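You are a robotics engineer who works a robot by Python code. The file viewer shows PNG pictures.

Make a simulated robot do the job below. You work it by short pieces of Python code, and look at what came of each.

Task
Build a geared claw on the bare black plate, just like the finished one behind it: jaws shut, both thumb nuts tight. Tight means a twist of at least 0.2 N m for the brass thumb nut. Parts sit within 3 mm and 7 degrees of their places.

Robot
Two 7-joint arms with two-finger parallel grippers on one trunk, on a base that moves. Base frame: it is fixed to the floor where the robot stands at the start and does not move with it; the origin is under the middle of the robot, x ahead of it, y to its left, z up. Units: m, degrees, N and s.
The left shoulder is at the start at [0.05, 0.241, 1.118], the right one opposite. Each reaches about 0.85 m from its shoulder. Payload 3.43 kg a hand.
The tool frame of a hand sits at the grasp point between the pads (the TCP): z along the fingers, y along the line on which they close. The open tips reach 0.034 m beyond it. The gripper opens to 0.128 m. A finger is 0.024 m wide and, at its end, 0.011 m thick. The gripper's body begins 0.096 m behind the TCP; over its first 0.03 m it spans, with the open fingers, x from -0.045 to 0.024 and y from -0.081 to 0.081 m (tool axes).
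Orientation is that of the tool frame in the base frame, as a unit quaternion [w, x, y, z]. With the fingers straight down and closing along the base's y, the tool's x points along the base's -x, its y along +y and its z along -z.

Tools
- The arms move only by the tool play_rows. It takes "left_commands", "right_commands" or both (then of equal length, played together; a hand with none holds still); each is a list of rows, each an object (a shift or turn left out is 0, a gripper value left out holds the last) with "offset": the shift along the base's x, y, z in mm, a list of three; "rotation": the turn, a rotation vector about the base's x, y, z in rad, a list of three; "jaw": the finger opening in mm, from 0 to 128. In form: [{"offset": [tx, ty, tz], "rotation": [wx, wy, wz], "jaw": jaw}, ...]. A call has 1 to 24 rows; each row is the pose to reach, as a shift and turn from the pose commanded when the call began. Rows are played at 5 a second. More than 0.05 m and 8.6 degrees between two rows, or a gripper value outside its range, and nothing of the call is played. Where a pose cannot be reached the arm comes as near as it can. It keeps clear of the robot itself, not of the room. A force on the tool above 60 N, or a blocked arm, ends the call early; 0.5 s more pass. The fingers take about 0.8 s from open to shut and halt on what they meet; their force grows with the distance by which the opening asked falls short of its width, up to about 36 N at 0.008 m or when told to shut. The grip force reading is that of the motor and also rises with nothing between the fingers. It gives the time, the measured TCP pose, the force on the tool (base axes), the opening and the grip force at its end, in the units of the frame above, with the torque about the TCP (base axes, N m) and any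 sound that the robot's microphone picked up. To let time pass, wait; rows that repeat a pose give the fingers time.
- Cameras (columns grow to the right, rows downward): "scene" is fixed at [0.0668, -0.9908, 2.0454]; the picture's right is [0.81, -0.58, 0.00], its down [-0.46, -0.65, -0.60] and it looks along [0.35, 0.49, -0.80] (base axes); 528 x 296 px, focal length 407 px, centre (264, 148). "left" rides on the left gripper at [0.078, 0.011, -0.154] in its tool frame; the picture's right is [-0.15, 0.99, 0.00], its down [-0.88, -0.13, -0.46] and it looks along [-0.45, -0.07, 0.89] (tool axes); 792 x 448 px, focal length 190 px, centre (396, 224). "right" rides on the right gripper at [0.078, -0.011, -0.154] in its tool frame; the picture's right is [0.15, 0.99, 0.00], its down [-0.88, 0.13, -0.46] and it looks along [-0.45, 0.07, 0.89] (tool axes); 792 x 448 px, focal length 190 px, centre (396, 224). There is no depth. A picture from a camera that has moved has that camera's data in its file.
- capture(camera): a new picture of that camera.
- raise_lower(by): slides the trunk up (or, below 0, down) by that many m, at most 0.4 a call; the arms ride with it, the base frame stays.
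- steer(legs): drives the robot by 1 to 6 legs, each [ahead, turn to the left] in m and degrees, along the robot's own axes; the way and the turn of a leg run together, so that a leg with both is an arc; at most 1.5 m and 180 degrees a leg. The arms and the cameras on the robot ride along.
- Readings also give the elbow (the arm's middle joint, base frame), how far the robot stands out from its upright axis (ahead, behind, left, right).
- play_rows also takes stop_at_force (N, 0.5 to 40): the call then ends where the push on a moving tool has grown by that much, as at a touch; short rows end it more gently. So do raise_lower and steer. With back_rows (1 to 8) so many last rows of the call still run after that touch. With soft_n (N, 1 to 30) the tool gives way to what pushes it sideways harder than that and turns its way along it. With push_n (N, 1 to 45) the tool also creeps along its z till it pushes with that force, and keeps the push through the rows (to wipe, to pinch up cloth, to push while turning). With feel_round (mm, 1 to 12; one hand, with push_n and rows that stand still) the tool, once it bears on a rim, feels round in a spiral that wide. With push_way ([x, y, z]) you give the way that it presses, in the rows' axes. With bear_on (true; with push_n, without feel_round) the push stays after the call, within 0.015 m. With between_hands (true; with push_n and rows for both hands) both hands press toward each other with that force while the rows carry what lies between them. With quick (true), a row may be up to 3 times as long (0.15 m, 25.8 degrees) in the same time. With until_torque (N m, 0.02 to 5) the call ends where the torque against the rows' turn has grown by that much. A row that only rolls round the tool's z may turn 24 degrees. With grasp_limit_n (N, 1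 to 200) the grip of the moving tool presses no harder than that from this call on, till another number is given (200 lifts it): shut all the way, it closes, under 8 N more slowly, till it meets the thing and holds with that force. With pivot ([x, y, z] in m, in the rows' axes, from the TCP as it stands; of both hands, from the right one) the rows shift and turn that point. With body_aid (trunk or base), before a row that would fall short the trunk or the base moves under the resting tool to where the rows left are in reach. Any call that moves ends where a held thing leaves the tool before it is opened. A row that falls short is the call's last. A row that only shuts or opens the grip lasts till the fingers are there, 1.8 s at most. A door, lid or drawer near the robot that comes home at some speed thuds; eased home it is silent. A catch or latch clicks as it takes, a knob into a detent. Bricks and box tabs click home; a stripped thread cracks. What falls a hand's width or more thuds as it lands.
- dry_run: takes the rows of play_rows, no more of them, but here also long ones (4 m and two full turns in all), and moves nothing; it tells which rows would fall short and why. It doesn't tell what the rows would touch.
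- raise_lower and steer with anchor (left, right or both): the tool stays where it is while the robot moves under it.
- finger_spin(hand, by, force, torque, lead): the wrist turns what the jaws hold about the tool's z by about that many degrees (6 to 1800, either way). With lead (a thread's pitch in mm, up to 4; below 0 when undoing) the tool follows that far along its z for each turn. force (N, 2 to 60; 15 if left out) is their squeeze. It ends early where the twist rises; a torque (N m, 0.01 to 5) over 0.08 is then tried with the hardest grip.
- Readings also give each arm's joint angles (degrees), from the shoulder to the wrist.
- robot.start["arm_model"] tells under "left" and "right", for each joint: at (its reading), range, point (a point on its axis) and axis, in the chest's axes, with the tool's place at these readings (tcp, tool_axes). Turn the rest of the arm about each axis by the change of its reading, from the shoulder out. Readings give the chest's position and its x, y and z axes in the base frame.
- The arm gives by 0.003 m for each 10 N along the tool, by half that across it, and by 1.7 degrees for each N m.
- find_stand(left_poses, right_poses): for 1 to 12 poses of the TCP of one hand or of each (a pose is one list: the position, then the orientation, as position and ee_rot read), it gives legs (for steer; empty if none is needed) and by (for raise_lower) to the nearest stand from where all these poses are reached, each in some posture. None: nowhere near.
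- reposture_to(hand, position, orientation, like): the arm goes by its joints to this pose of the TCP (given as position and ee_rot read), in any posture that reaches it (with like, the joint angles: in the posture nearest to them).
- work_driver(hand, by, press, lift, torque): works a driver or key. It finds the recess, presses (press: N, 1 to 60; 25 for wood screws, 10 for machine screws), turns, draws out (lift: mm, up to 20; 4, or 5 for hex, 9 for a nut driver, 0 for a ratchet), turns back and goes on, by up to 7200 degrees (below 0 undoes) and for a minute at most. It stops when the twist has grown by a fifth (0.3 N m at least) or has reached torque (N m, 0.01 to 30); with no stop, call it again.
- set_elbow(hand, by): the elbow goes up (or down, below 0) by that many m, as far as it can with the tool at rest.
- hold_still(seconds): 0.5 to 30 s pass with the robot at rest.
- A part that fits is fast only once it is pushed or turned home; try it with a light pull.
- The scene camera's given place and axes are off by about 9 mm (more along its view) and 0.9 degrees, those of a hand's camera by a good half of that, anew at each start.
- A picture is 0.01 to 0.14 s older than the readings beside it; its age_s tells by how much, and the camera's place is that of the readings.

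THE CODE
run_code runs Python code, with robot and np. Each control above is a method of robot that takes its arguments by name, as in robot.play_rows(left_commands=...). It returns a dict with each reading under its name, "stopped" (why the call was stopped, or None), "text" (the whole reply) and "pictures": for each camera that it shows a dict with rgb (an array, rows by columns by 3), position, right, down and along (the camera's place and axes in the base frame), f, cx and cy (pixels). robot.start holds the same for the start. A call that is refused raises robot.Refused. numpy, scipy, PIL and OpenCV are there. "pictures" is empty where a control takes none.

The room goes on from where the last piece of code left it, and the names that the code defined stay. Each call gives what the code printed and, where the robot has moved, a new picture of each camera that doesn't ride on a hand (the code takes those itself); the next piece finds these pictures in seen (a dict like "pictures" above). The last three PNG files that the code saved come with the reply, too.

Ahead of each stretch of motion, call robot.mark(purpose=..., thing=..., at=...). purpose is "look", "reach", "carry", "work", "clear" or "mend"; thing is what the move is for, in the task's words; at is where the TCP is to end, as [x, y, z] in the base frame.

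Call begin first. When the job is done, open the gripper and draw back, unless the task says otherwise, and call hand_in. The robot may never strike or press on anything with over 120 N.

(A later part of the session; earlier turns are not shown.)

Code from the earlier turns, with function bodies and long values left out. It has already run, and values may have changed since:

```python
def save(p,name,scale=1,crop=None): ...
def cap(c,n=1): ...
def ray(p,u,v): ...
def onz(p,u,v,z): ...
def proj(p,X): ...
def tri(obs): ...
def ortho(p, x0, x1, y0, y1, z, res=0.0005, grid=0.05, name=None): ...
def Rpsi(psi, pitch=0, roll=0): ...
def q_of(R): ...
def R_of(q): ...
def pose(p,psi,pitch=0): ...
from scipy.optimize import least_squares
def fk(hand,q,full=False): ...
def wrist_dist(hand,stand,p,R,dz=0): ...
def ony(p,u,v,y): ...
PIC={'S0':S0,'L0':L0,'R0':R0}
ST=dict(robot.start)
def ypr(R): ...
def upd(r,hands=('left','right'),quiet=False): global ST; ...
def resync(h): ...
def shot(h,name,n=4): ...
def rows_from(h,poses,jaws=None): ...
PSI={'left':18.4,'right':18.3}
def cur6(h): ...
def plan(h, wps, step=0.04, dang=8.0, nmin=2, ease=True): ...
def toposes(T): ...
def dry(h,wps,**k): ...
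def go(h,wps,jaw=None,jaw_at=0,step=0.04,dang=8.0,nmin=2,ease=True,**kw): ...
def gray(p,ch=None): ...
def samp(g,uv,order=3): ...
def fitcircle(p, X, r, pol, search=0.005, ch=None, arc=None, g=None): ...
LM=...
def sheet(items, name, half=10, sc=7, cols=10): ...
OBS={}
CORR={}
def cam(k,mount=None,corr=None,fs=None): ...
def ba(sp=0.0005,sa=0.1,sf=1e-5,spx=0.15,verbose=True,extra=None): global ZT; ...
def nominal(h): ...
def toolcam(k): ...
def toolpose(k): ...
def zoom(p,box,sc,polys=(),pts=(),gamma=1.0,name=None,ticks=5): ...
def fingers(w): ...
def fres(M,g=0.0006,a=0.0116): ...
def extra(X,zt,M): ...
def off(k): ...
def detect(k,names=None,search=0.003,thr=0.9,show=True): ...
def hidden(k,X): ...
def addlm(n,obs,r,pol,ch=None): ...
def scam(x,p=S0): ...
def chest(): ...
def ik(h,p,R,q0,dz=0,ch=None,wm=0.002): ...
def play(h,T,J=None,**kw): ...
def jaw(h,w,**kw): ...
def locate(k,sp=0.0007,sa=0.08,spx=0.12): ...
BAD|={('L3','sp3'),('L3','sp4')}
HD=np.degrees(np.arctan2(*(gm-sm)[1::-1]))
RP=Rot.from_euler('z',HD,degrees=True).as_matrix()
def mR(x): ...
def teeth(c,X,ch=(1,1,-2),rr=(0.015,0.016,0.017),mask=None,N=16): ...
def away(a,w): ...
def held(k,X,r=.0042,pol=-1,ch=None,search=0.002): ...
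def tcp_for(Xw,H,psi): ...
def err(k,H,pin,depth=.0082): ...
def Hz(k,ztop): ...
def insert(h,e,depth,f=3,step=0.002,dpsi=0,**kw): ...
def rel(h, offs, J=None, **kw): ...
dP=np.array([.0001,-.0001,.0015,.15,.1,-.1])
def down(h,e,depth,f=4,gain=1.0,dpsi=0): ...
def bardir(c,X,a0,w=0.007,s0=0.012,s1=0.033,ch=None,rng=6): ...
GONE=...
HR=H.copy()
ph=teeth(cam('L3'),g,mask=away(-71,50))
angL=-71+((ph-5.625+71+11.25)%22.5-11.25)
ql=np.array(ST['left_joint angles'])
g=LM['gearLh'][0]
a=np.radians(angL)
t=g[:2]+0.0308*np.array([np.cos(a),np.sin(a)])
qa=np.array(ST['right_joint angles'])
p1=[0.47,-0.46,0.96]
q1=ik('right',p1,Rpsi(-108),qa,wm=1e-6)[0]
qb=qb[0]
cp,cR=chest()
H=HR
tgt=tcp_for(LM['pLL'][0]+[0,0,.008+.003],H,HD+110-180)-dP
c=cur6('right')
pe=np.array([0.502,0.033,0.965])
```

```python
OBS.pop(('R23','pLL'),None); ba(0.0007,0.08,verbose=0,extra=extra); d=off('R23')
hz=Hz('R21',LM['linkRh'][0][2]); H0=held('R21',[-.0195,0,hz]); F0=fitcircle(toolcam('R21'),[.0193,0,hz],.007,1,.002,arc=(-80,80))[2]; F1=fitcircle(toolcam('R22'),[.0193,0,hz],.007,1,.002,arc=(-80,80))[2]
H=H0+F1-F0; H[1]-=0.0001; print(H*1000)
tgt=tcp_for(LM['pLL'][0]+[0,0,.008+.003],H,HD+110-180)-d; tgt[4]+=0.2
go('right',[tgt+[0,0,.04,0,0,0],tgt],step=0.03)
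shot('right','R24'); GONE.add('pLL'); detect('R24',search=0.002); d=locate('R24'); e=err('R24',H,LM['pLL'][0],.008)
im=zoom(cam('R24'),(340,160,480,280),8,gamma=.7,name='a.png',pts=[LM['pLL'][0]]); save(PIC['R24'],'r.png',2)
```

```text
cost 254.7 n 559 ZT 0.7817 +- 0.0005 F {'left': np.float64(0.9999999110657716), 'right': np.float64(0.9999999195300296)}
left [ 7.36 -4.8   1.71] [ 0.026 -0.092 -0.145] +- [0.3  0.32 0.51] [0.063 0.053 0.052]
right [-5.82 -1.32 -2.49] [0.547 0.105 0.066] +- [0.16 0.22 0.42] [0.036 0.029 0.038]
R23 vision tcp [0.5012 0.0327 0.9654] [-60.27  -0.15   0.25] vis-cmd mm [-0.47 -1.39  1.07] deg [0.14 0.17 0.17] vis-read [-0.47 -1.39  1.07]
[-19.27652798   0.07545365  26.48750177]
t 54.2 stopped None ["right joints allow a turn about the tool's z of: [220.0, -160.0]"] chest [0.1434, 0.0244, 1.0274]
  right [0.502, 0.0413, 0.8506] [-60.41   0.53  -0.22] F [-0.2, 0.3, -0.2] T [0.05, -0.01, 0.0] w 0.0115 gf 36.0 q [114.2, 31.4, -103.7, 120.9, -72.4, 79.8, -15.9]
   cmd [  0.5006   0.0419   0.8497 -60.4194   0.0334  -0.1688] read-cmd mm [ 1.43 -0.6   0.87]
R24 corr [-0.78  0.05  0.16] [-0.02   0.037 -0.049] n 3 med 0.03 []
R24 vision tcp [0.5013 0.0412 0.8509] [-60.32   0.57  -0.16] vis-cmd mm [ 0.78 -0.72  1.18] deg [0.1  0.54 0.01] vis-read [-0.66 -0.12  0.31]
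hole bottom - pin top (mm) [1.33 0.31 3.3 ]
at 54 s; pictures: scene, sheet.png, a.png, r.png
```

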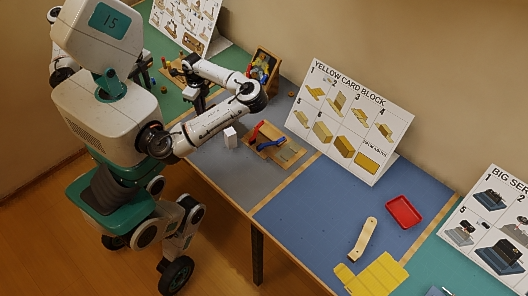

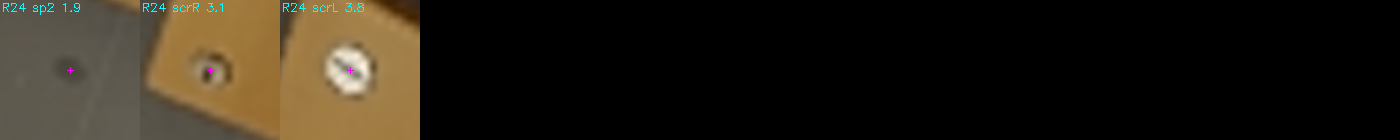

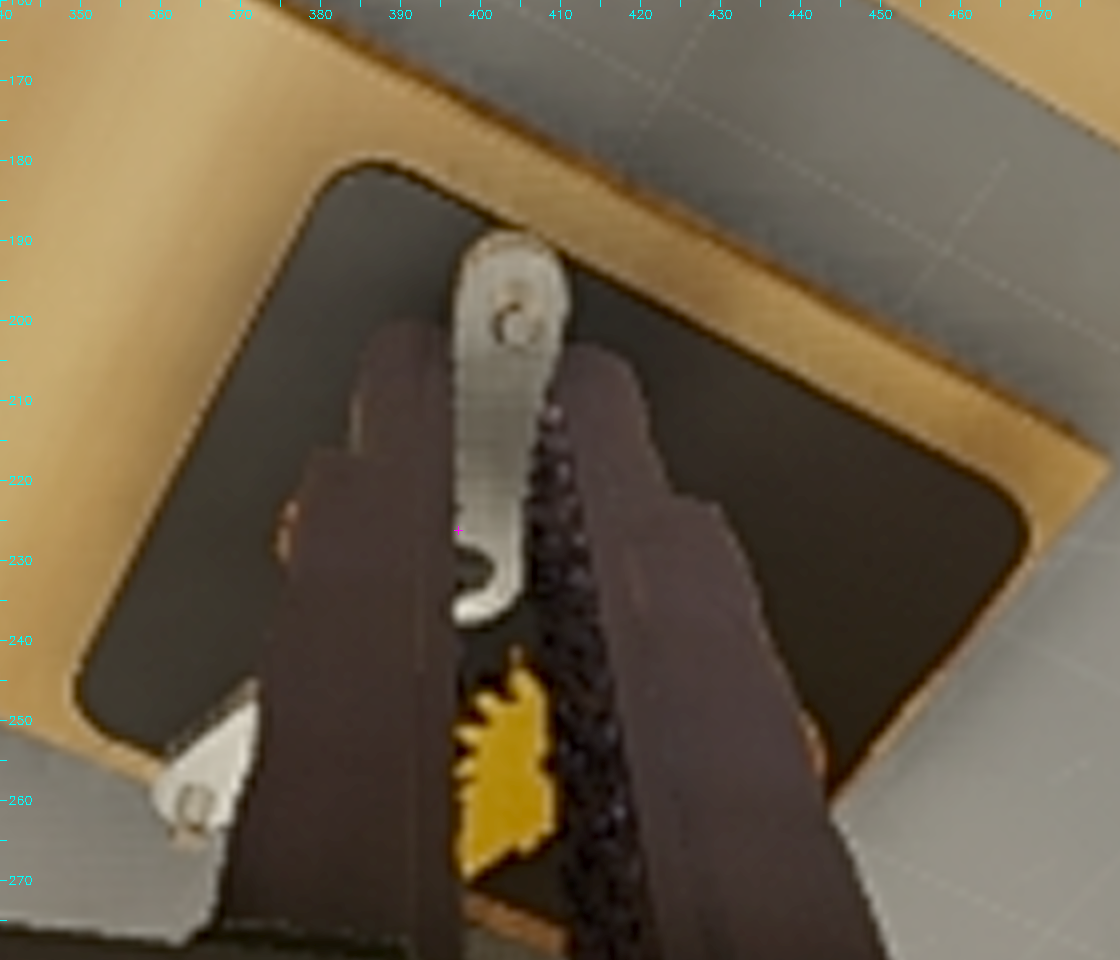

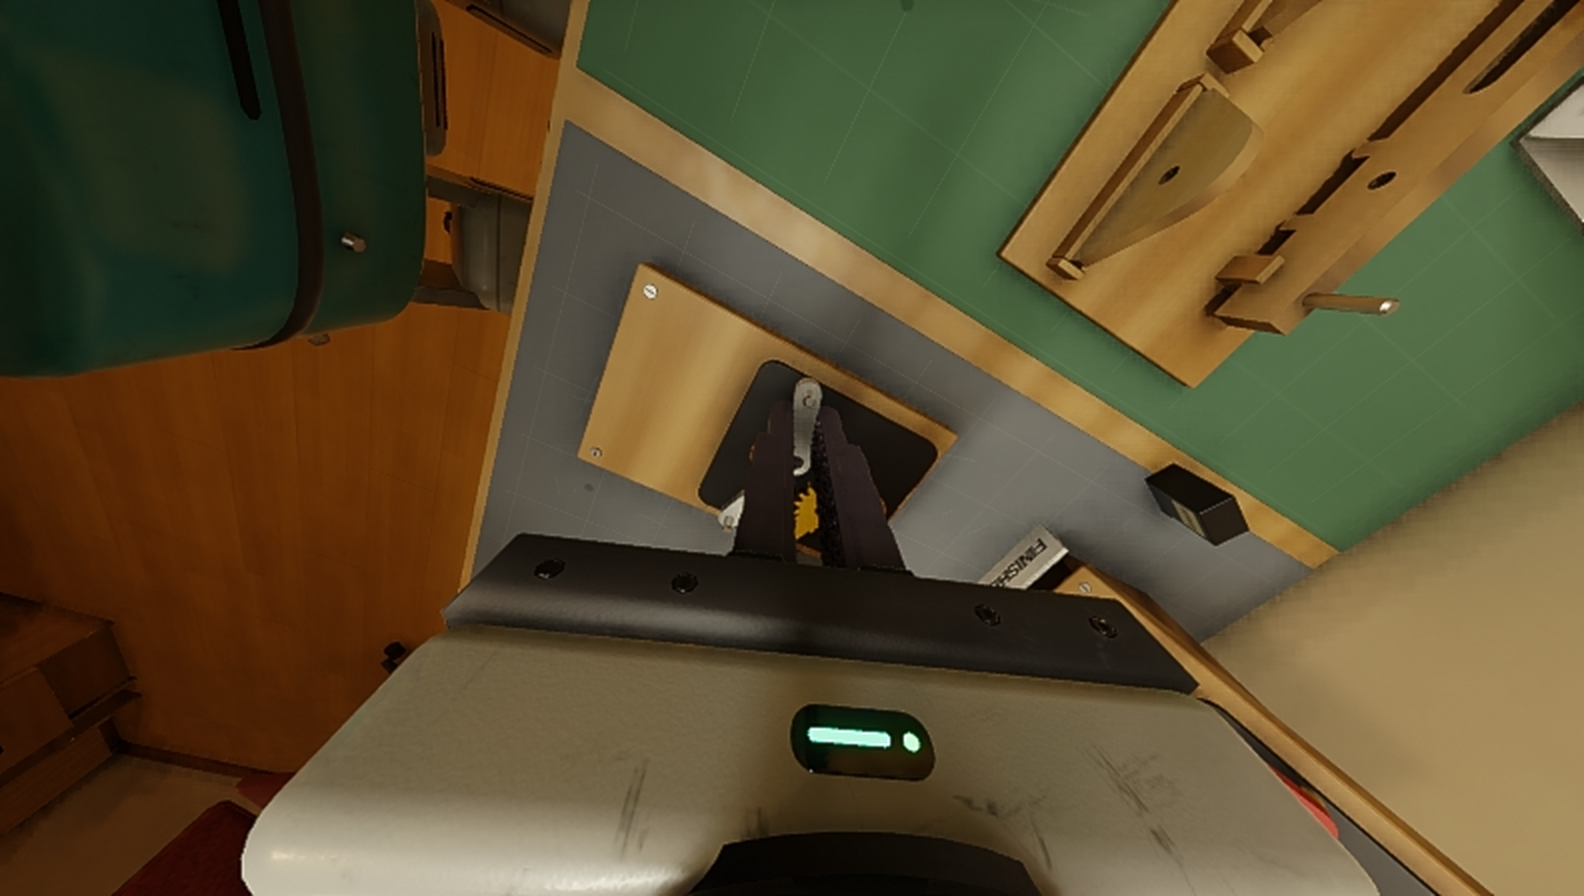

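```python
gm=(LM['pGL'][0]+LM['pGR'][0])/2; gm0=gm.copy(); gm0[2]=0
EP=np.array([-0.072,0.044,-0.052,0.052,0.7998,0.8048,0.0])
def edge_pts(c,EP):
    cp=RP.T@(c['position']-gm0); out=[]
    for i,(ax,sg) in enumerate([(0,-1),(0,1),(1,-1),(1,1)]):
        z=EP[4] if sg*(cp[ax]-EP[i])>0 else EP[5]
        s=np.arange(-0.039,0.0391,0.002) if ax==0 else np.arange(-0.059,0.0311,0.002)
        P_=np.zeros((len(s),3)); P_[:,ax]=EP[i]; P_[:,1-ax]=s; P_[:,2]=z
        n=np.zeros(3); n[ax]=sg; t=np.zeros(3); t[1-ax]=1
        W=P_@RP.T+gm0; uv=proj(c,W); tt=proj(c,W+RP@t*1e-3)-uv; tt/=np.linalg.norm(tt,axis=1)[:,None]; nn=np.c_[-tt[:,1],tt[:,0]]
        nn*=np.sign(((proj(c,W+RP@n*1e-3)-uv)*nn).sum(1))[:,None]
        out.append((W,uv,nn))
    return [np.concatenate(a) for a in zip(*out)]
EOBS={}
def edges(k):
    c=cam(k); W,uv,nn=edge_pts(c,EP); g=gray(c,(0.5,0.4,0.1)); rb=gray(c,(1,0,-1)); rg=gray(c,(0,1,0)); s=np.arange(-2.5,2.51,0.1); idx=[];U=[];N=[]
    for i in range(len(W)):
        if not(5<uv[i,0]<787 and 5<uv[i,1]<443) or hidden(k,W[i]): continue
        pr=samp(g,uv[i]+s[:,None]*nn[i]); gr=np.gradient(pr); j=np.argmax(gr)
        o=samp(rb,uv[i]+np.array([[-2.5],[2.2]])*nn[i])
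        if 3<j<len(s)-4 and pr[-1]-pr[0]>35 and o[1]>50 and abs(o[0])<28:
            jj=j+0.5*(gr[j-1]-gr[j+1])/(gr[j-1]-2*gr[j]+gr[j+1]); idx.append(i); U.append(uv[i]+(-2.5+.1*jj)*nn[i]); N.append(nn[i])
    EOBS[k]=(np.array(idx,int),np.array(U).reshape(-1,2),np.array(N).reshape(-1,2)); return len(idx)
def eres(k,c,EP):
    idx,U,N=EOBS[k]; W,uv,nn=edge_pts(c,EP); return ((uv[idx]-U)*N).sum(1)+EP[6]*1000
ks=['R2','R3','R4','R9','R10','R11','R12','R16','R17','R18','R19','L3']
for it in range(2):
    print([edges(k) for k in ks])
    o=least_squares(lambda x:np.concatenate([eres(k,cam(k),x) for k in ks]),EP,loss='cauchy',f_scale=0.2,x_scale=1e-3); EP=o.x; print(EP.round(5),np.median(np.abs(o.fun)))
def locate(k,sp=0.0008,sa=0.08,spx=0.1):
    ns=[n for (kk,n) in OBS if kk==k]; X=np.array([LM[n][0] for n in ns]).reshape(-1,3); U=np.array([OBS[(k,n)] for n in ns]).reshape(-1,2)
    for it in range(2):
        ne=edges(k) if (gm-cam(k)['position'])@cam(k)['along']>0.1 else 0
        def f(c):
            cc=cam(k,corr=c); e=(proj(cc,X)-U).ravel()/spx; e=np.sign(e)*np.sqrt(4*np.log1p(e*e/4))
            g=eres(k,cc,EP)/0.2 if ne else np.zeros(0); g=np.sign(g)*np.sqrt(np.log1p(g*g))*0.6
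            return np.r_[e,g,c[:3]/sp,c[3:]/np.radians(sa)]
        o=least_squares(f,CORR.get(k,np.zeros(6)),x_scale=1e-3); CORR[k]=o.x
    e=proj(cam(k),X)-U
    print(k,'corr',(o.x[:3]*1000).round(2),np.degrees(o.x[3:]).round(3),'n',len(ns),'med',np.median(np.abs(e)).round(2),'edges',ne,np.median(np.abs(eres(k,cam(k),EP))).round(2) if ne else '',[(n,a.round(1).tolist()) for n,a in zip(ns,e) if np.abs(a).max()>.4])
    for n,a in zip(ns,e):
        if np.abs(a).max()>.6: OBS.pop((k,n)); BAD.add((k,n))
    return off(k)
locate('R18'); locate('R11')
d=locate('R24'); e=err('R24',H,LM['pLL'][0],.008)
print(fitcircle(toolcam('R24'),[.0193,0,hz],.007,1,.002,arc=(-80,80),ch=(0,0,1))[2]*1000,F1*1000)
```

```text
[172, 169, 132, 132, 132, 122, 163, 102, 112, 104, 141, 172]
[-0.07321  0.04577 -0.05206  0.05209  0.80083  0.80501 -0.00002] 0.09285276109483515
[172, 135, 172, 134, 135, 133, 163, 119, 123, 120, 141, 166]
[-0.07329  0.04587 -0.05214  0.05215  0.80084  0.80503 -0.00009] 0.09604252073289003
R18 corr [0.05 0.39 0.48] [-0.001 -0.015  0.032] n 8 med 0.04 edges 120 0.11 []
R18 vision tcp [ 0.5421 -0.0281  0.8421] [-100.37   -0.01    0.2 ] vis-cmd mm [-0.55 -1.09  2.03] deg [0.06 0.09 0.1 ] vis-read [-1.73 -0.17  0.61]
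R11 corr [-0.33 -0.4   0.59] [-0.03  -0.037 -0.111] n 9 med 0.04 edges 133 0.1 []
R11 vision tcp [ 0.5098 -0.0197  0.841 ] [-100.45    0.04   -0.19] vis-cmd mm [-0.19 -0.7   1.22] deg [ 0.1   0.03 -0.03] vis-read [-0.19 -0.7   1.22]
R24 corr [-0.98  0.12 -0.22] [-0.066  0.037 -0.01 ] n 3 med 0.03 edges 83 0.04 []
R24 vision tcp [0.5012 0.0412 0.8506] [-60.28   0.61  -0.18] vis-cmd mm [ 0.62 -0.74  0.85] deg [ 0.14  0.58 -0.01] vis-read [-0.82 -0.14 -0.02]
hole bottom - pin top (mm) [1.18 0.27 2.99]
[19.55802345 -0.04252853 26.48750177] [19.45553715 -0.01591029 26.48750177]
at 54 s; pictures: none, as the robot has not moved
```

```python
def look(h,k,search=0.002,show=False):
    shot(h,k); detect(k,search=search,show=show); return locate(k)
rel('right',[[-1.1,-.25,-1],[-1.1,-.25,-1.9]])
d=look('right','R25'); e=err('R25',H,LM['pLL'][0],.008)
if np.linalg.norm(e[:2])<0.0009:
    down('right',e,9.2)
    d=look('right','R26'); e=err('R26',H,LM['pLL'][0],.008)
    im=zoom(cam('R26'),(360,180,450,270),10,gamma=.7,name='a.png',pts=[LM['pLL'][0]])
```

```text
t 54.7 stopped None ["right joints allow a turn about the tool's z of: [220.0, -160.0]"] chest [0.1434, 0.0245, 1.0274]
  right [0.5015, 0.0403, 0.8496] [-60.41   0.53  -0.22] F [0.0, 0.1, -0.2] T [0.0, 0.01, -0.03] w 0.0115 gf 35.7 q [114.2, 31.6, -103.8, 121.4, -72.6, 79.6, -15.7]
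   cmd [  0.4995   0.0417   0.8478 -60.4194   0.0334  -0.1688] read-cmd mm [ 2.03 -1.35  1.77]
R25 corr [ 0.15 -0.11 -0.73] [-0.043 -0.009 -0.018] n 3 med 0.03 edges 82 0.05 []
R25 vision tcp [0.4997 0.04   0.8495] [-60.24   0.55  -0.17] vis-cmd mm [ 0.24 -1.63  1.67] deg [ 0.18  0.52 -0.  ] vis-read [-1.8  -0.28 -0.1 ]
hole bottom - pin top (mm) [-0.3  -0.83  1.88]
t 56.6 stopped stopped in row 6 (right hand): the force on the tool changed by as much as was asked; the commanded pose now lies on the row's line, as far along as the tool got ["right joints allow a turn about the tool's z of: [220.0, -160.0]", "stopped in row 6 (right hand): the force on the tool changed by as much as was asked; the commanded pose now lies on the row's line, as far along as the tool got"] chest [0.1433, 0.0245, 1.0274]
  right [0.5001, 0.0413, 0.841] [-60.41   0.53  -0.22] F [0.3, 0.2, 0.8] T [-0.02, 0.0, -0.04] w 0.0115 gf 35.8 q [113.2, 31.3, -104.4, 121.5, -73.8, 78.9, -15.2]
   RESYNC
R26 corr [ 0.65  0.68 -0.62] [-0.001 -0.022  0.033] n 3 med 0.04 edges 80 0.06 []
R26 vision tcp [0.4998 0.0411 0.8409] [-60.28   0.58  -0.25] vis-cmd mm [-0.29 -0.18 -0.07] deg [ 0.13  0.05 -0.02] vis-read [-0.29 -0.18 -0.07]
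hole bottom - pin top (mm) [-0.24  0.23 -6.67]
at 57 s; pictures: scene, a.png
```

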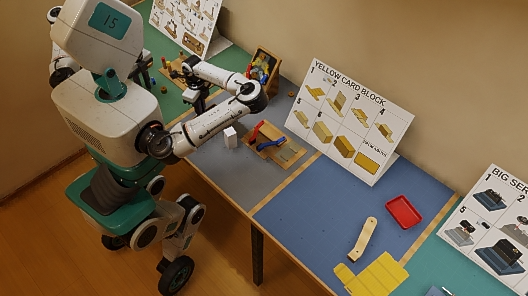

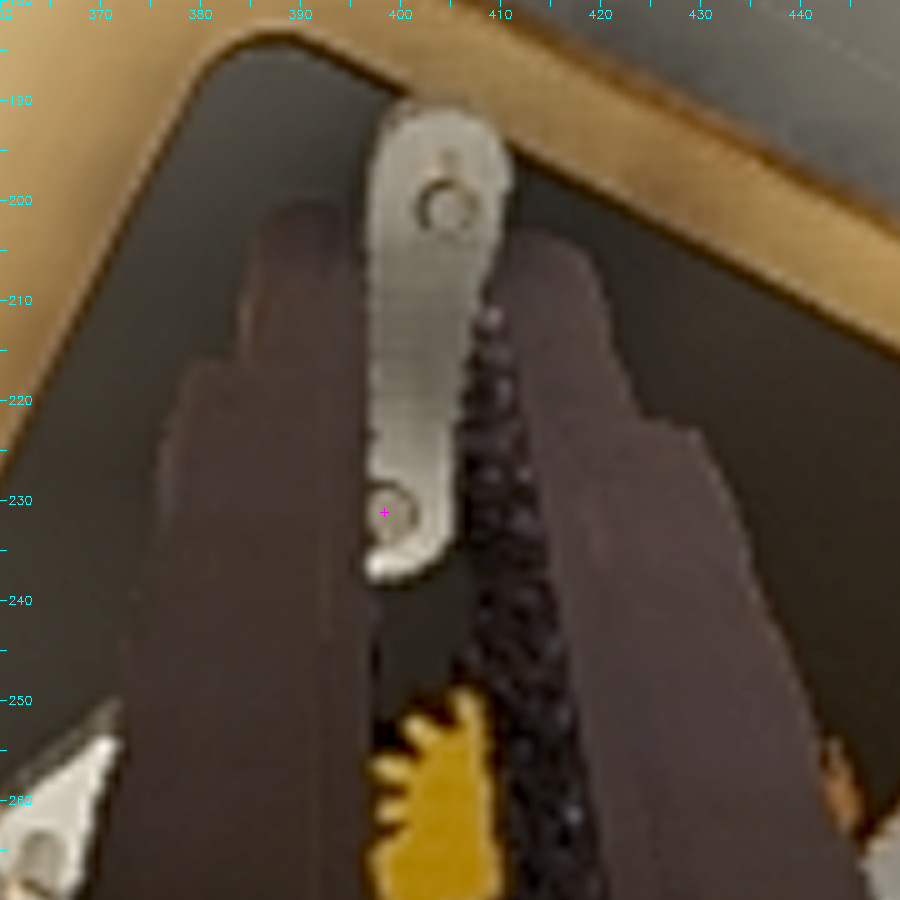

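```python
robot.mark(purpose='clear',thing='second white link',at=[0.5,0.041,0.9])
jaw('right',21)
c=cur6('right')
A,B=LM['bluA'][0],LM['bluB'][0]; m=(A+B)/2; ang=np.degrees(np.arctan2(*(A-B)[1::-1])); print(A,B,ang)
go('right',[[c[0],c[1],0.89,c[3]]],step=0.03)
robot.mark(purpose='reach',thing='blue jaw',at=[m[0],m[1],0.838])
go('right',[[c[0]+.01,c[1]-.01,0.95,c[3]+5],[m[0]-.02,m[1]+.02,0.96,ang],[m[0],m[1],0.865,ang]],jaw=30,step=0.04)
d=look('right','R27',search=0.003,show=True); save(PIC['R27'],'r.png',2)
```

```text
t 57.4 stopped None ["right joints allow a turn about the tool's z of: [220.0, -160.0]"] chest [0.1434, 0.0245, 1.0274]
  right [0.5018, 0.0405, 0.8414] [-60.41   0.53  -0.22] F [0.8, -0.5, -0.4] T [-0.01, -0.04, -0.02] w 0.0207 gf 0.0 q [113.2, 31.5, -104.4, 121.5, -73.9, 78.9, -15.4]
[ 0.70421469 -0.23500853  0.81027415] [ 0.67018958 -0.23678864  0.80974292] 2.994830700139602
t 58.3 stopped None ["right joints allow a turn about the tool's z of: [230.0, -160.0]"] chest [0.1433, 0.0246, 1.0274]
  right [0.499, 0.0396, 0.8897] [-60.41  -0.21   0.14] F [-0.1, 0.3, -0.1] T [-0.01, -0.01, -0.01] w 0.0207 gf 0.1 q [117.4, 33.0, -99.3, 120.0, -67.3, 83.8, -17.3]
   cmd [  0.5001   0.0413   0.89   -60.4128  -0.       0.    ] read-cmd mm [-1.1 -1.7 -0.3]
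t 60.8 stopped None ["right joints allow a turn about the tool's z of: [310.0, -30.0]"] chest [0.1434, 0.0245, 1.0271]
  right [0.6869, -0.2374, 0.865] [ 2.86 -0.34  0.12] F [0.4, 0.6, -0.5] T [-0.04, -0.02, -0.01] w 0.0297 gf 0.0 q [106.8, 72.3, -97.3, 98.3, -83.5, 98.1, -138.4]
   cmd [ 0.6872 -0.2359  0.865   2.9948 -0.      0.    ] read-cmd mm [-0.3 -1.5  0. ]
R27 corr [-0.34  0.17  0.4 ] [-0.015  0.014 -0.012] n 10 med 0.1 edges 112 0.21 []
R27 vision tcp [ 0.6866 -0.2368  0.8659] [ 2.92 -0.3   0.07] vis-cmd mm [-0.63 -0.92  0.91] deg [-0.07 -0.3   0.07] vis-read [-0.33  0.58  0.91]
at 61 s; pictures: scene, sheet.png, r.png
```

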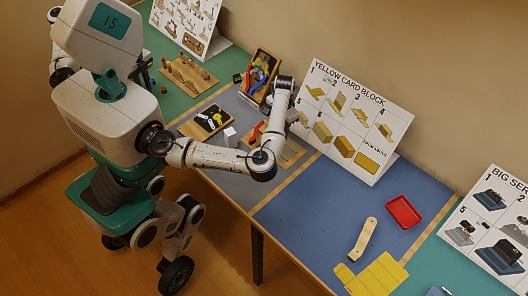

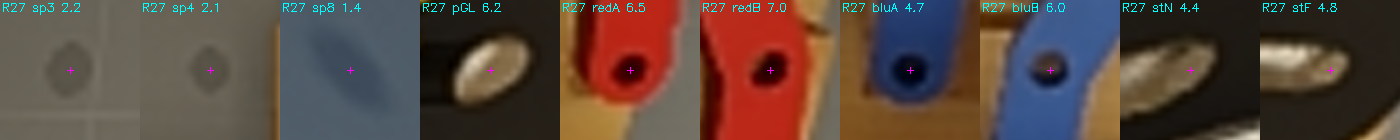

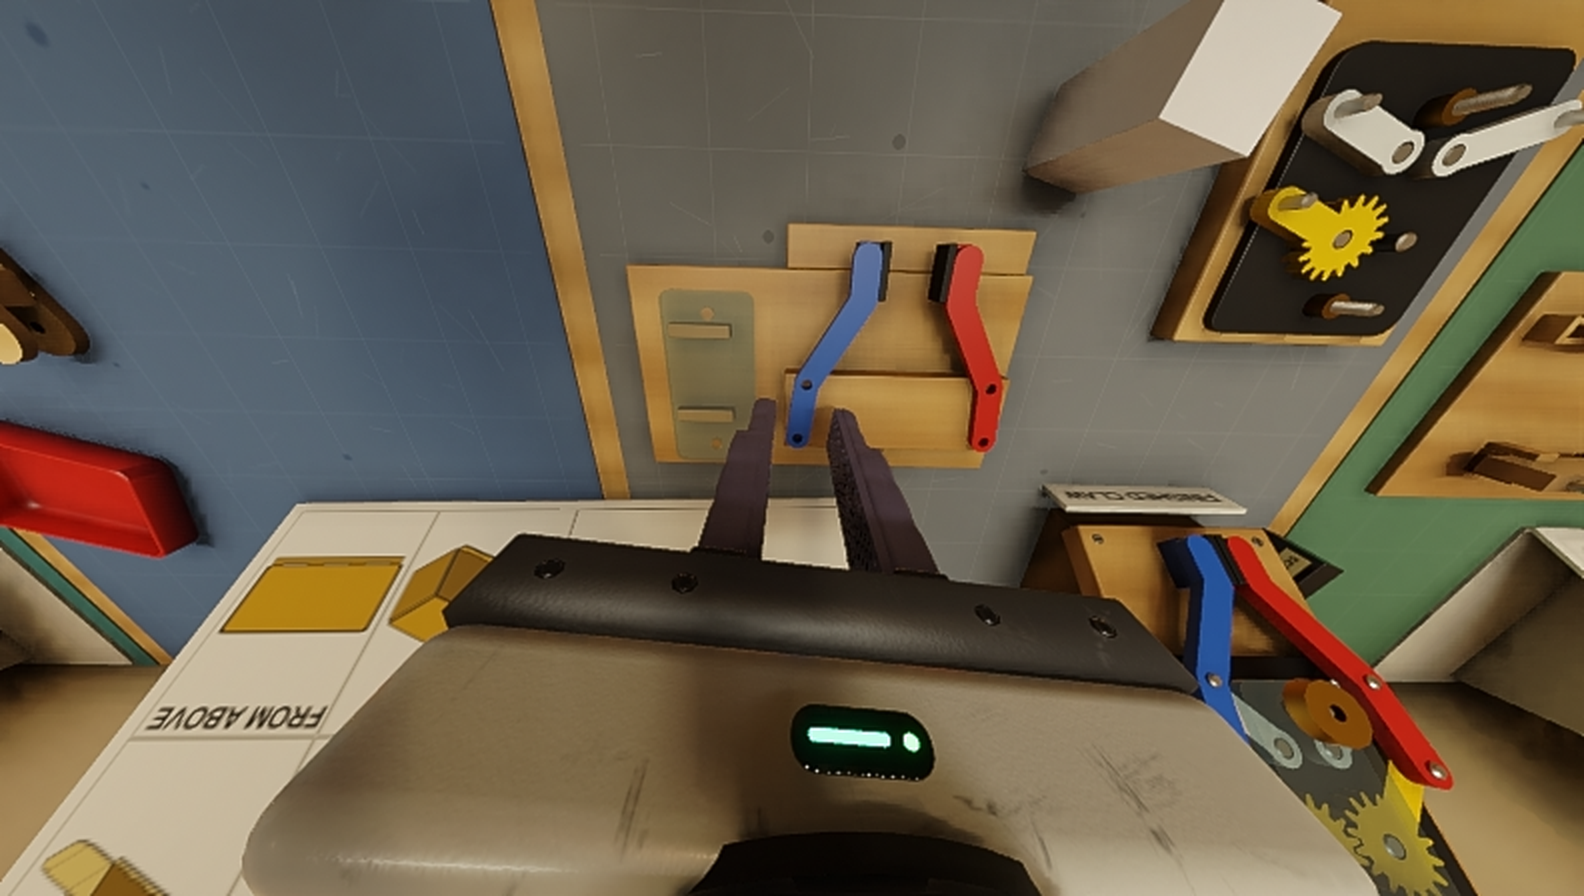

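```python
for n in ('stN','stF'): OBS.pop(('R27',n),None)
d=look('left','L5')
g=LM['gearLh'][0]; ph=teeth(cam('L5'),g,mask=away(-70,50)); ang=-70+((ph-5.625+70+11.25)%22.5-11.25); print(ang)
assert ('L5','gearLh') in OBS
a=np.radians(ang); t=g[:2]+0.0308*np.array([np.cos(a),np.sin(a)])
robot.mark(purpose='reach',thing='second yellow gear',at=[t[0],t[1],0.817])
tgt=np.r_[t,0.8175,ang,0,0]-d*[.8,.8,.5,1,1,1]
go('left',[tgt],step=0.005,stop_at_force=4)
d=look('left','L6'); p,R=toolpose('L6'); print((R.T@(g-p))*1000)
if abs((R.T@(g-p))[1])<0.002 and ('L6','gearLh') in OBS and (R.T@(g-p))[0]>0.0293:
    jaw('left',0); GONE.add('gearLh')
    d=look('left','L7')
    H=held('L7',[.0308,0,Hz('L6',g[2])]); print(H*1000)
    im=zoom(toolcam('L7'),(345,150,435,250),10,gamma=.7,name='a.png',pts=[H])
```

```text
L5 corr [0.48 0.61 0.07] [ 0.026 -0.02   0.013] n 3 med 0.01 edges 0  []
L5 vision tcp [0.379  0.3058 0.8426] [-70.43   0.09   0.14] vis-cmd mm [-0.15 -0.61 -0.44] deg [-0.27  0.09  0.14] vis-read [-0.   -0.8  -0.34]
{14: np.float64(4.4), 15: np.float64(11.4), 16: np.float64(28.5), 17: np.float64(11.8), 18: np.float64(6.0)}
-70.12187067417898
t 62.5 stopped None ["left joints allow a turn about the tool's z of: [160.0, -180.0]"] chest [0.1434, 0.0245, 1.0271]
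  left [0.3773, 0.3061, 0.8171] [-70.21   0.19   0.13] F [0.3, 0.0, 0.6] T [0.02, 0.01, 0.02] w 0.03 gf 0.1 q [102.3, 55.7, -97.1, 135.9, 96.9, -87.1, -9.1]
   cmd [  0.379    0.307    0.8177 -69.8558  -0.0862  -0.1428] read-cmd mm [-1.68 -0.91 -0.62]
L6 corr [ 0.59 -0.62  0.78] [-0.032 -0.029  0.   ] n 2 med 0.01 edges 0  []
L6 vision tcp [0.3784 0.3054 0.8176] [-70.35   0.14   0.13] vis-cmd mm [-0.54 -1.56 -0.17] deg [-0.49  0.23  0.27] vis-read [ 1.14 -0.65  0.45]
[31.73804105  0.57237986 27.5646168 ]
t 63.3 stopped None ["left joints allow a turn about the tool's z of: [160.0, -180.0]"] chest [0.1434, 0.0245, 1.0271]
  left [0.3786, 0.3065, 0.8179] [-69.8    0.09   0.07] F [0.2, -0.6, 0.6] T [0.04, 0.0, 0.02] w 0.0116 gf 35.8 q [102.3, 55.8, -97.1, 135.8, 96.9, -87.1, -8.8]
L7 corr [ 0.48 -0.3   0.44] [-0.017 -0.02   0.005] n 1 med 0.01 edges 0  []
L7 vision tcp [0.3792 0.3061 0.817 ] [-69.91   0.13   0.19] vis-cmd mm [ 0.21 -0.94 -0.74] deg [-0.05  0.22  0.34] vis-read [ 0.58 -0.43 -0.92]
[31.12114778  0.07416508 27.64241583]
at 63 s; pictures: scene, a.png
```

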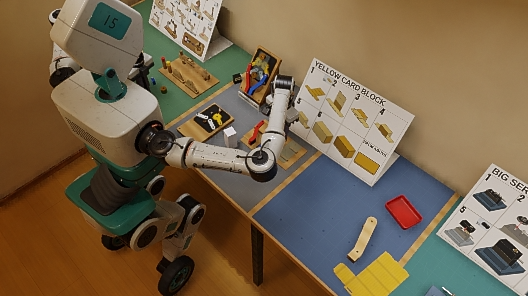

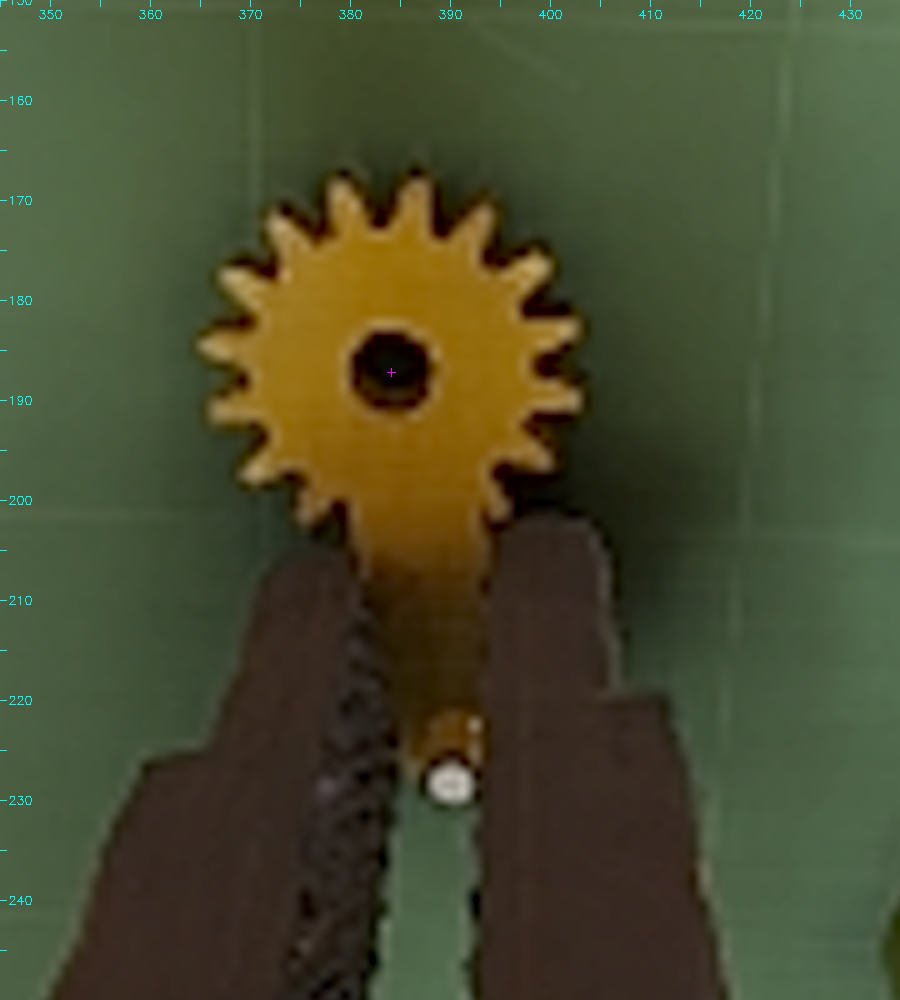

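```python
def gearang(k,X,a0,mask):
    ph=teeth(cam(k),X,mask=mask); return a0+((ph-5.625-a0+11.25)%22.5-11.25)
aR=gearang('R19',LM['pGR'][0],-100,away(-100,50)); print(aR,gearang('R27',LM['pGR'][0],-100,away(-100,50)))
aL=2*HD-aR
tgt=tcp_for(LM['pGL'][0]+[0,0,.008+.004],H,aL)-[0,0,-.0003,-.2,.1,.2]; print(tgt)
robot.mark(purpose='carry',thing='second yellow gear',at=[tgt[0],tgt[1],0.841])
c=cur6('left')
wps=[[c[0]+.005,c[1],0.90,c[3]+22],[0.47,0.22,0.92,10],[tgt[0],tgt[1],0.905,tgt[3]-14],tgt]
T=plan('left',wps,0.04,8.45); print(len(T)); print(T.round(3))
print(robot.dry_run(left_commands=rows_from('left',toposes(T[:24])))['text'])
```

```text
{14: np.float64(9.8), 15: np.float64(5.8), 16: np.float64(27.4), 17: np.float64(12.5), 18: np.float64(6.4)}
{14: np.float64(10.8), 15: np.float64(12.9), 16: np.float64(43.0), 17: np.float64(40.0), 18: np.float64(10.9)}
-100.12356795148271 -99.58231451192538
[  0.52722896   0.06097878   0.8531687  119.76581344  -0.1         -0.2       ]
24
[[  0.38    0.307   0.834 -65.321  -0.07   -0.115]
 [  0.385   0.304   0.858 -57.077  -0.045  -0.074]
 [  0.391   0.298   0.877 -48.833  -0.026  -0.044]
 [  0.399   0.291   0.891 -40.588  -0.013  -0.022]
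 [  0.409   0.282   0.901 -32.344  -0.005  -0.008]
 [  0.42    0.271   0.908 -24.099  -0.001  -0.001]
 [  0.431   0.259   0.911 -15.855   0.      0.   ]
 [  0.442   0.246   0.913  -7.61    0.      0.   ]
 [  0.452   0.233   0.914   0.634   0.      0.   ]
 [  0.461   0.22    0.915   8.878   0.      0.   ]
 [  0.469   0.207   0.916  17.123   0.      0.   ]
 [  0.476   0.194   0.916  25.367   0.      0.   ]
 [  0.482   0.18    0.915  33.612   0.      0.   ]
 [  0.488   0.167   0.915  41.856   0.      0.   ]
 [  0.494   0.153   0.914  50.101   0.      0.   ]
 [  0.499   0.14    0.912  58.345  -0.     -0.   ]
 [  0.504   0.126   0.911  66.59   -0.001  -0.002]
 [  0.508   0.113   0.908  74.834  -0.004  -0.007]
 [  0.513   0.101   0.904  83.079  -0.009  -0.017]
 [  0.517   0.089   0.899  91.323  -0.017  -0.033]
 [  0.521   0.078   0.892  99.568  -0.029  -0.058]
 [  0.524   0.069   0.881 107.812  -0.048  -0.095]
 [  0.527   0.062   0.865 116.056  -0.078  -0.156]
 [  0.527   0.061   0.853 119.766  -0.1    -0.2  ]]
every row is in reach
at 63 s; pictures: scene
```

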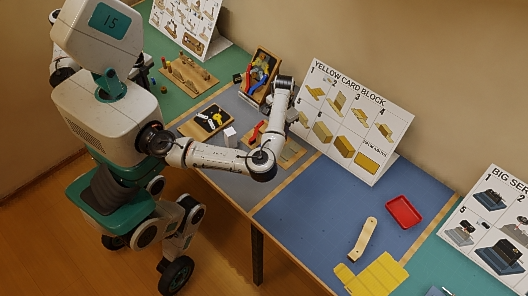

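```python
T[-3:,2]+=[0.005,0.006,0.004]
play('left',T)
GONE.add('pGL')
d=look('left','L8',search=0.0025,show=True); H=held('L8',H); print(H*1000); e=err('L8',H,LM['pGL'][0],.008)
def mesh(k,H):
    p,R=toolpose(k); aL=gearang(k,p+R@H,120,lambda th:away(120,50)(th)&away(-80,45)(th)); aR=gearang(k,LM['pGR'][0],-100,lambda th:away(-100,50)(th)&away(100,50)(th))
    print('aL',round(aL,2),'aR',round(aR,2),'mesh err',round(aL+aR-2*HD,2)); return aL+aR-2*HD
me=mesh('L8',H)
im=zoom(cam('L8'),(330,110,460,250),8,gamma=.7,name='a.png',pts=[LM['pGL'][0]]); save(PIC['L8'],'l.png',2)
```

```text
t 68.6 stopped None ["left joints allow a turn about the tool's z of: [360.0, 0.0]"] chest [0.1448, 0.0234, 1.0275]
  left [0.5259, 0.0603, 0.8576] [119.59  -0.34  -0.33] F [0.1, 0.5, 0.4] T [0.03, 0.0, 0.0] w 0.0116 gf 35.9 q [133.6, -10.7, -123.3, 88.8, 141.7, -60.2, 172.6]
   cmd [  0.5272   0.061    0.8572 119.7658  -0.1     -0.2   ] read-cmd mm [-1.33 -0.68  0.43]
L8 corr [ 0.06 -0.64 -0.42] [-0.028 -0.007  0.002] n 6 med 0.02 edges 110 0.13 []
L8 vision tcp [0.5267 0.0614 0.8566] [119.5   -0.24  -0.32] vis-cmd mm [-0.49  0.46 -0.55] deg [-0.26 -0.14 -0.12] vis-read [ 0.84  1.13 -0.98]
[30.04355482 -0.3080812  27.64241583]
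hole bottom - pin top (mm) [-0.47  1.53  7.88]
{14: np.float64(13.7), 15: np.float64(30.0), 16: np.float64(20.1), 17: np.float64(30.9), 18: np.float64(5.1)}
{14: np.float64(24.8), 15: np.float64(11.8), 16: np.float64(34.4), 17: np.float64(8.1), 18: np.float64(21.9)}
aL 118.03 aR -100.29 mesh err -1.7
at 69 s; pictures: scene, sheet.png, a.png, l.png
```

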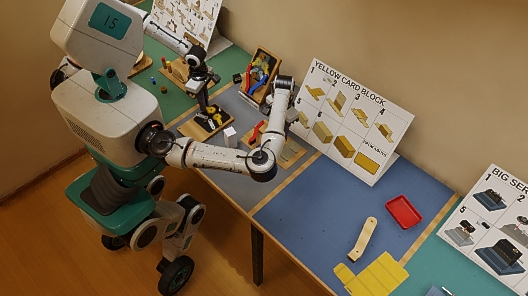

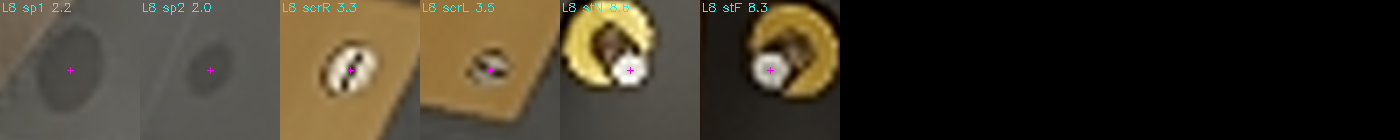

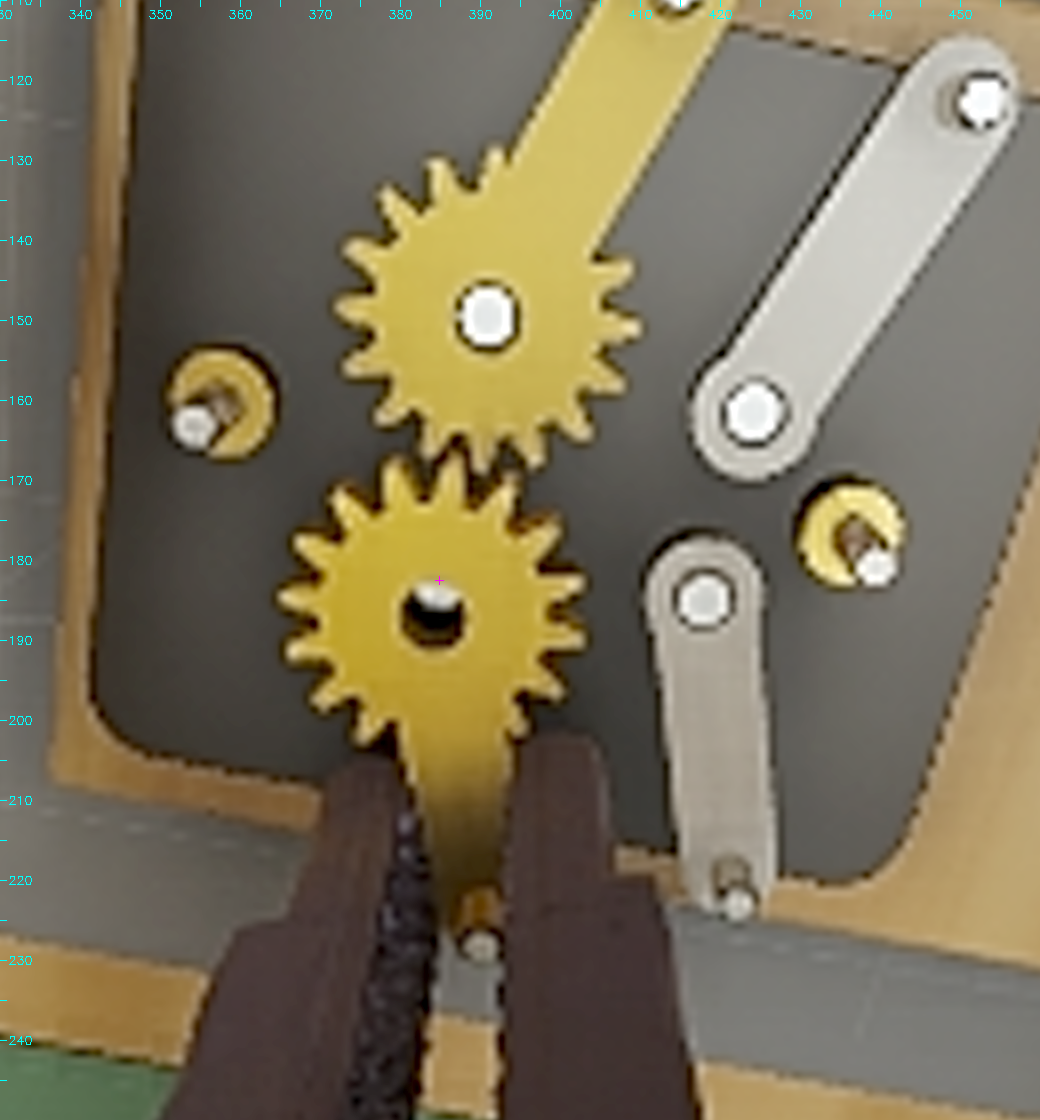

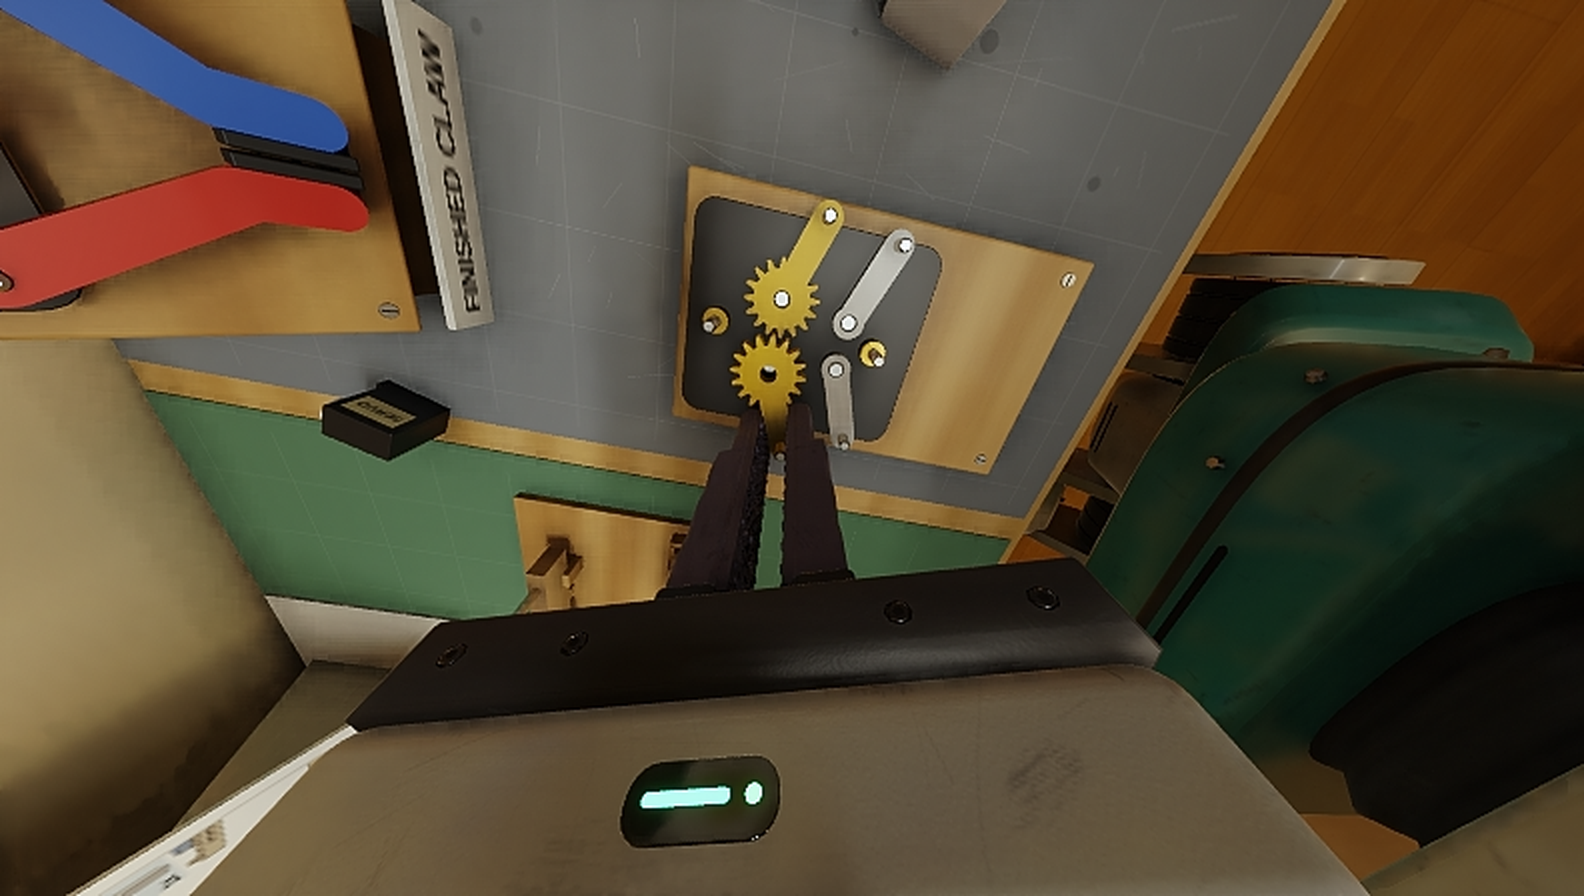

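```python
H7=held('L7',[.0311,0,H[2]],ch=(1,0,-1)); H8=held('L8',[.0311,0,H[2]],ch=(1,0,-1)); print(H7*1000,H8*1000)
for n in ['pGL','pGR','pLL','pLR']: LM[n]=(LM[n][0],.0033,1,(0,0,1))
detect('L8',['pGR','pLL','pLR'],search=0.001)
ba(0.0007,0.08,verbose=0,extra=extra); d=locate('L8')
hz=Hz('L6',LM['gearLh'][0][2]); H=held('L7',[.0311,0,hz]); print(H*1000)
e=err('L8',H,LM['pGL'][0],.008); me=mesh('L8',H)
```

```text
[31.17353101  0.07480967 27.64241583] [31.2142458   0.12860498 27.64241583]
cost 273.6 n 623 ZT 0.7817 +- 0.0004 F {'left': np.float64(0.9999998928098374), 'right': np.float64(0.9999999018085326)}
left [ 7.42 -4.85  1.51] [ 0.016 -0.082 -0.154] +- [0.27 0.29 0.46] [0.054 0.048 0.045]
right [-5.79 -1.32 -2.56] [0.552 0.105 0.057] +- [0.15 0.22 0.4 ] [0.034 0.026 0.033]
L8 corr [ 0.15 -0.48 -0.55] [-0.036  0.009 -0.009] n 9 med 0.03 edges 110 0.13 []
L8 vision tcp [0.5268 0.0616 0.8565] [119.49  -0.24  -0.3 ] vis-cmd mm [-0.42  0.6  -0.68] deg [-0.27 -0.14 -0.1 ] vis-read [ 0.9   1.28 -1.11]
[31.21812449  0.17175393 27.46271102]
hole bottom - pin top (mm) [-0.2   0.37  7.91]
{14: np.float64(22.3), 15: np.float64(10.6), 16: np.float64(38.9), 17: np.float64(12.3), 18: np.float64(23.9)}
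{14: np.float64(24.7), 15: np.float64(11.0), 16: np.float64(34.8), 17: np.float64(7.9), 18: np.float64(22.5)}
aL 119.52 aR -100.32 mesh err -0.24
at 69 s; pictures: sheet.png
```

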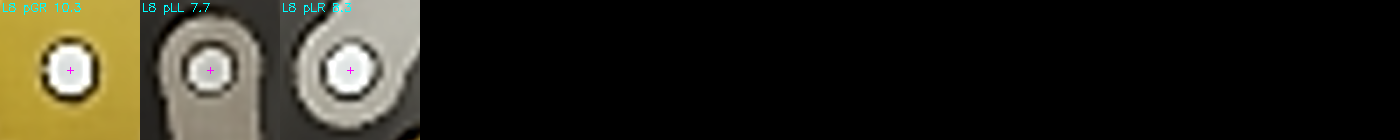

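```python
GONE-={'pGR','pLL','pLR'}
rel('left',[[.2,-.3,-2.5],[.2,-.3,-5],[.2,-.3,-6.5]])
d=look('left','L9',search=0.0012); e=err('L9',H,LM['pGL'][0],.008); me=mesh('L9',H)
if np.linalg.norm(e[:2])<0.0009 and abs(me)<1:
    down('left',e,9.0)
    d=look('left','L10',search=0.0012); e=err('L10',H,LM['pGL'][0],.008); me=mesh('L10',H)
    im=zoom(cam('L10'),(330,110,460,250),8,gamma=.7,name='a.png',pts=[LM['pGL'][0]])
```

```text
t 69.4 stopped None ["left joints allow a turn about the tool's z of: [360.0, 0.0]"] chest [0.1449, 0.0233, 1.0275]
  left [0.5284, 0.06, 0.85] [119.59  -0.14  -0.21] F [0.7, 0.9, -0.2] T [0.02, -0.04, 0.03] w 0.0116 gf 36.4 q [132.8, -11.2, -123.6, 88.8, 141.3, -59.7, 172.9]
   cmd [  0.5274   0.0607   0.8507 119.7658  -0.1     -0.2   ] read-cmd mm [ 0.97 -0.68 -0.67]
L9 corr [ 1.85 -0.58 -0.24] [ 0.072  0.08  -0.057] n 9 med 0.07 edges 110 0.13 []
L9 vision tcp [0.5267 0.0603 0.8499] [119.43  -0.06  -0.18] vis-cmd mm [-0.76 -0.43 -0.75] deg [-0.34  0.04  0.02] vis-read [-1.73  0.25 -0.08]
hole bottom - pin top (mm) [-0.49 -0.92  1.24]
{14: np.float64(23.7), 15: np.float64(11.6), 16: np.float64(41.5), 17: np.float64(13.0), 18: np.float64(25.7)}
{14: np.float64(29.5), 15: np.float64(14.3), 16: np.float64(41.4), 17: np.float64(10.9), 18: np.float64(26.3)}
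aL 119.44 aR -100.41 mesh err -0.41
at 69 s; pictures: scene
```

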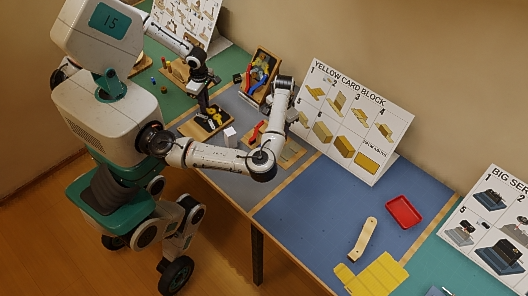

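```python
down('left',e,9.0,gain=0.9)
d=look('left','L10',search=0.0012); e=err('L10',H,LM['pGL'][0],.008); me=mesh('L10',H)
im=zoom(cam('L10'),(330,110,460,250),8,gamma=.7,name='a.png',pts=[LM['pGL'][0]])
```

```text
t 71.5 stopped stopped in row 6 (left hand): the force on the tool changed by as much as was asked; the commanded pose now lies on the row's line, as far along as the tool got ["left joints allow a turn about the tool's z of: [360.0, 0.0]", "stopped in row 6 (left hand): the force on the tool changed by as much as was asked; the commanded pose now lies on the row's line, as far along as the tool got"] chest [0.1436, 0.0242, 1.0292]
  left [0.5276, 0.0619, 0.8421] [119.59  -0.14  -0.21] F [-0.1, 0.0, 0.4] T [0.01, 0.03, 0.01] w 0.0116 gf 35.7 q [132.5, -11.8, -124.8, 89.2, 141.5, -58.1, 172.7]
   RESYNC
L10 corr [-0.66 -0.91  0.11] [-0.026  0.038 -0.046] n 9 med 0.07 edges 108 0.11 []
L10 vision tcp [0.5269 0.0614 0.841 ] [119.43  -0.09  -0.16] vis-cmd mm [-0.75 -0.46 -1.08] deg [-0.16  0.05  0.05] vis-read [-0.75 -0.46 -1.08]
hole bottom - pin top (mm) [-0.31  0.25 -7.65]
{14: np.float64(22.8), 15: np.float64(10.2), 16: np.float64(38.9), 17: np.float64(11.1), 18: np.float64(24.3)}
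{14: np.float64(28.5), 15: np.float64(13.0), 16: np.float64(42.0), 17: np.float64(11.4), 18: np.float64(27.7)}
aL 119.42 aR -100.32 mesh err -0.34
at 71 s; pictures: scene, a.png
```

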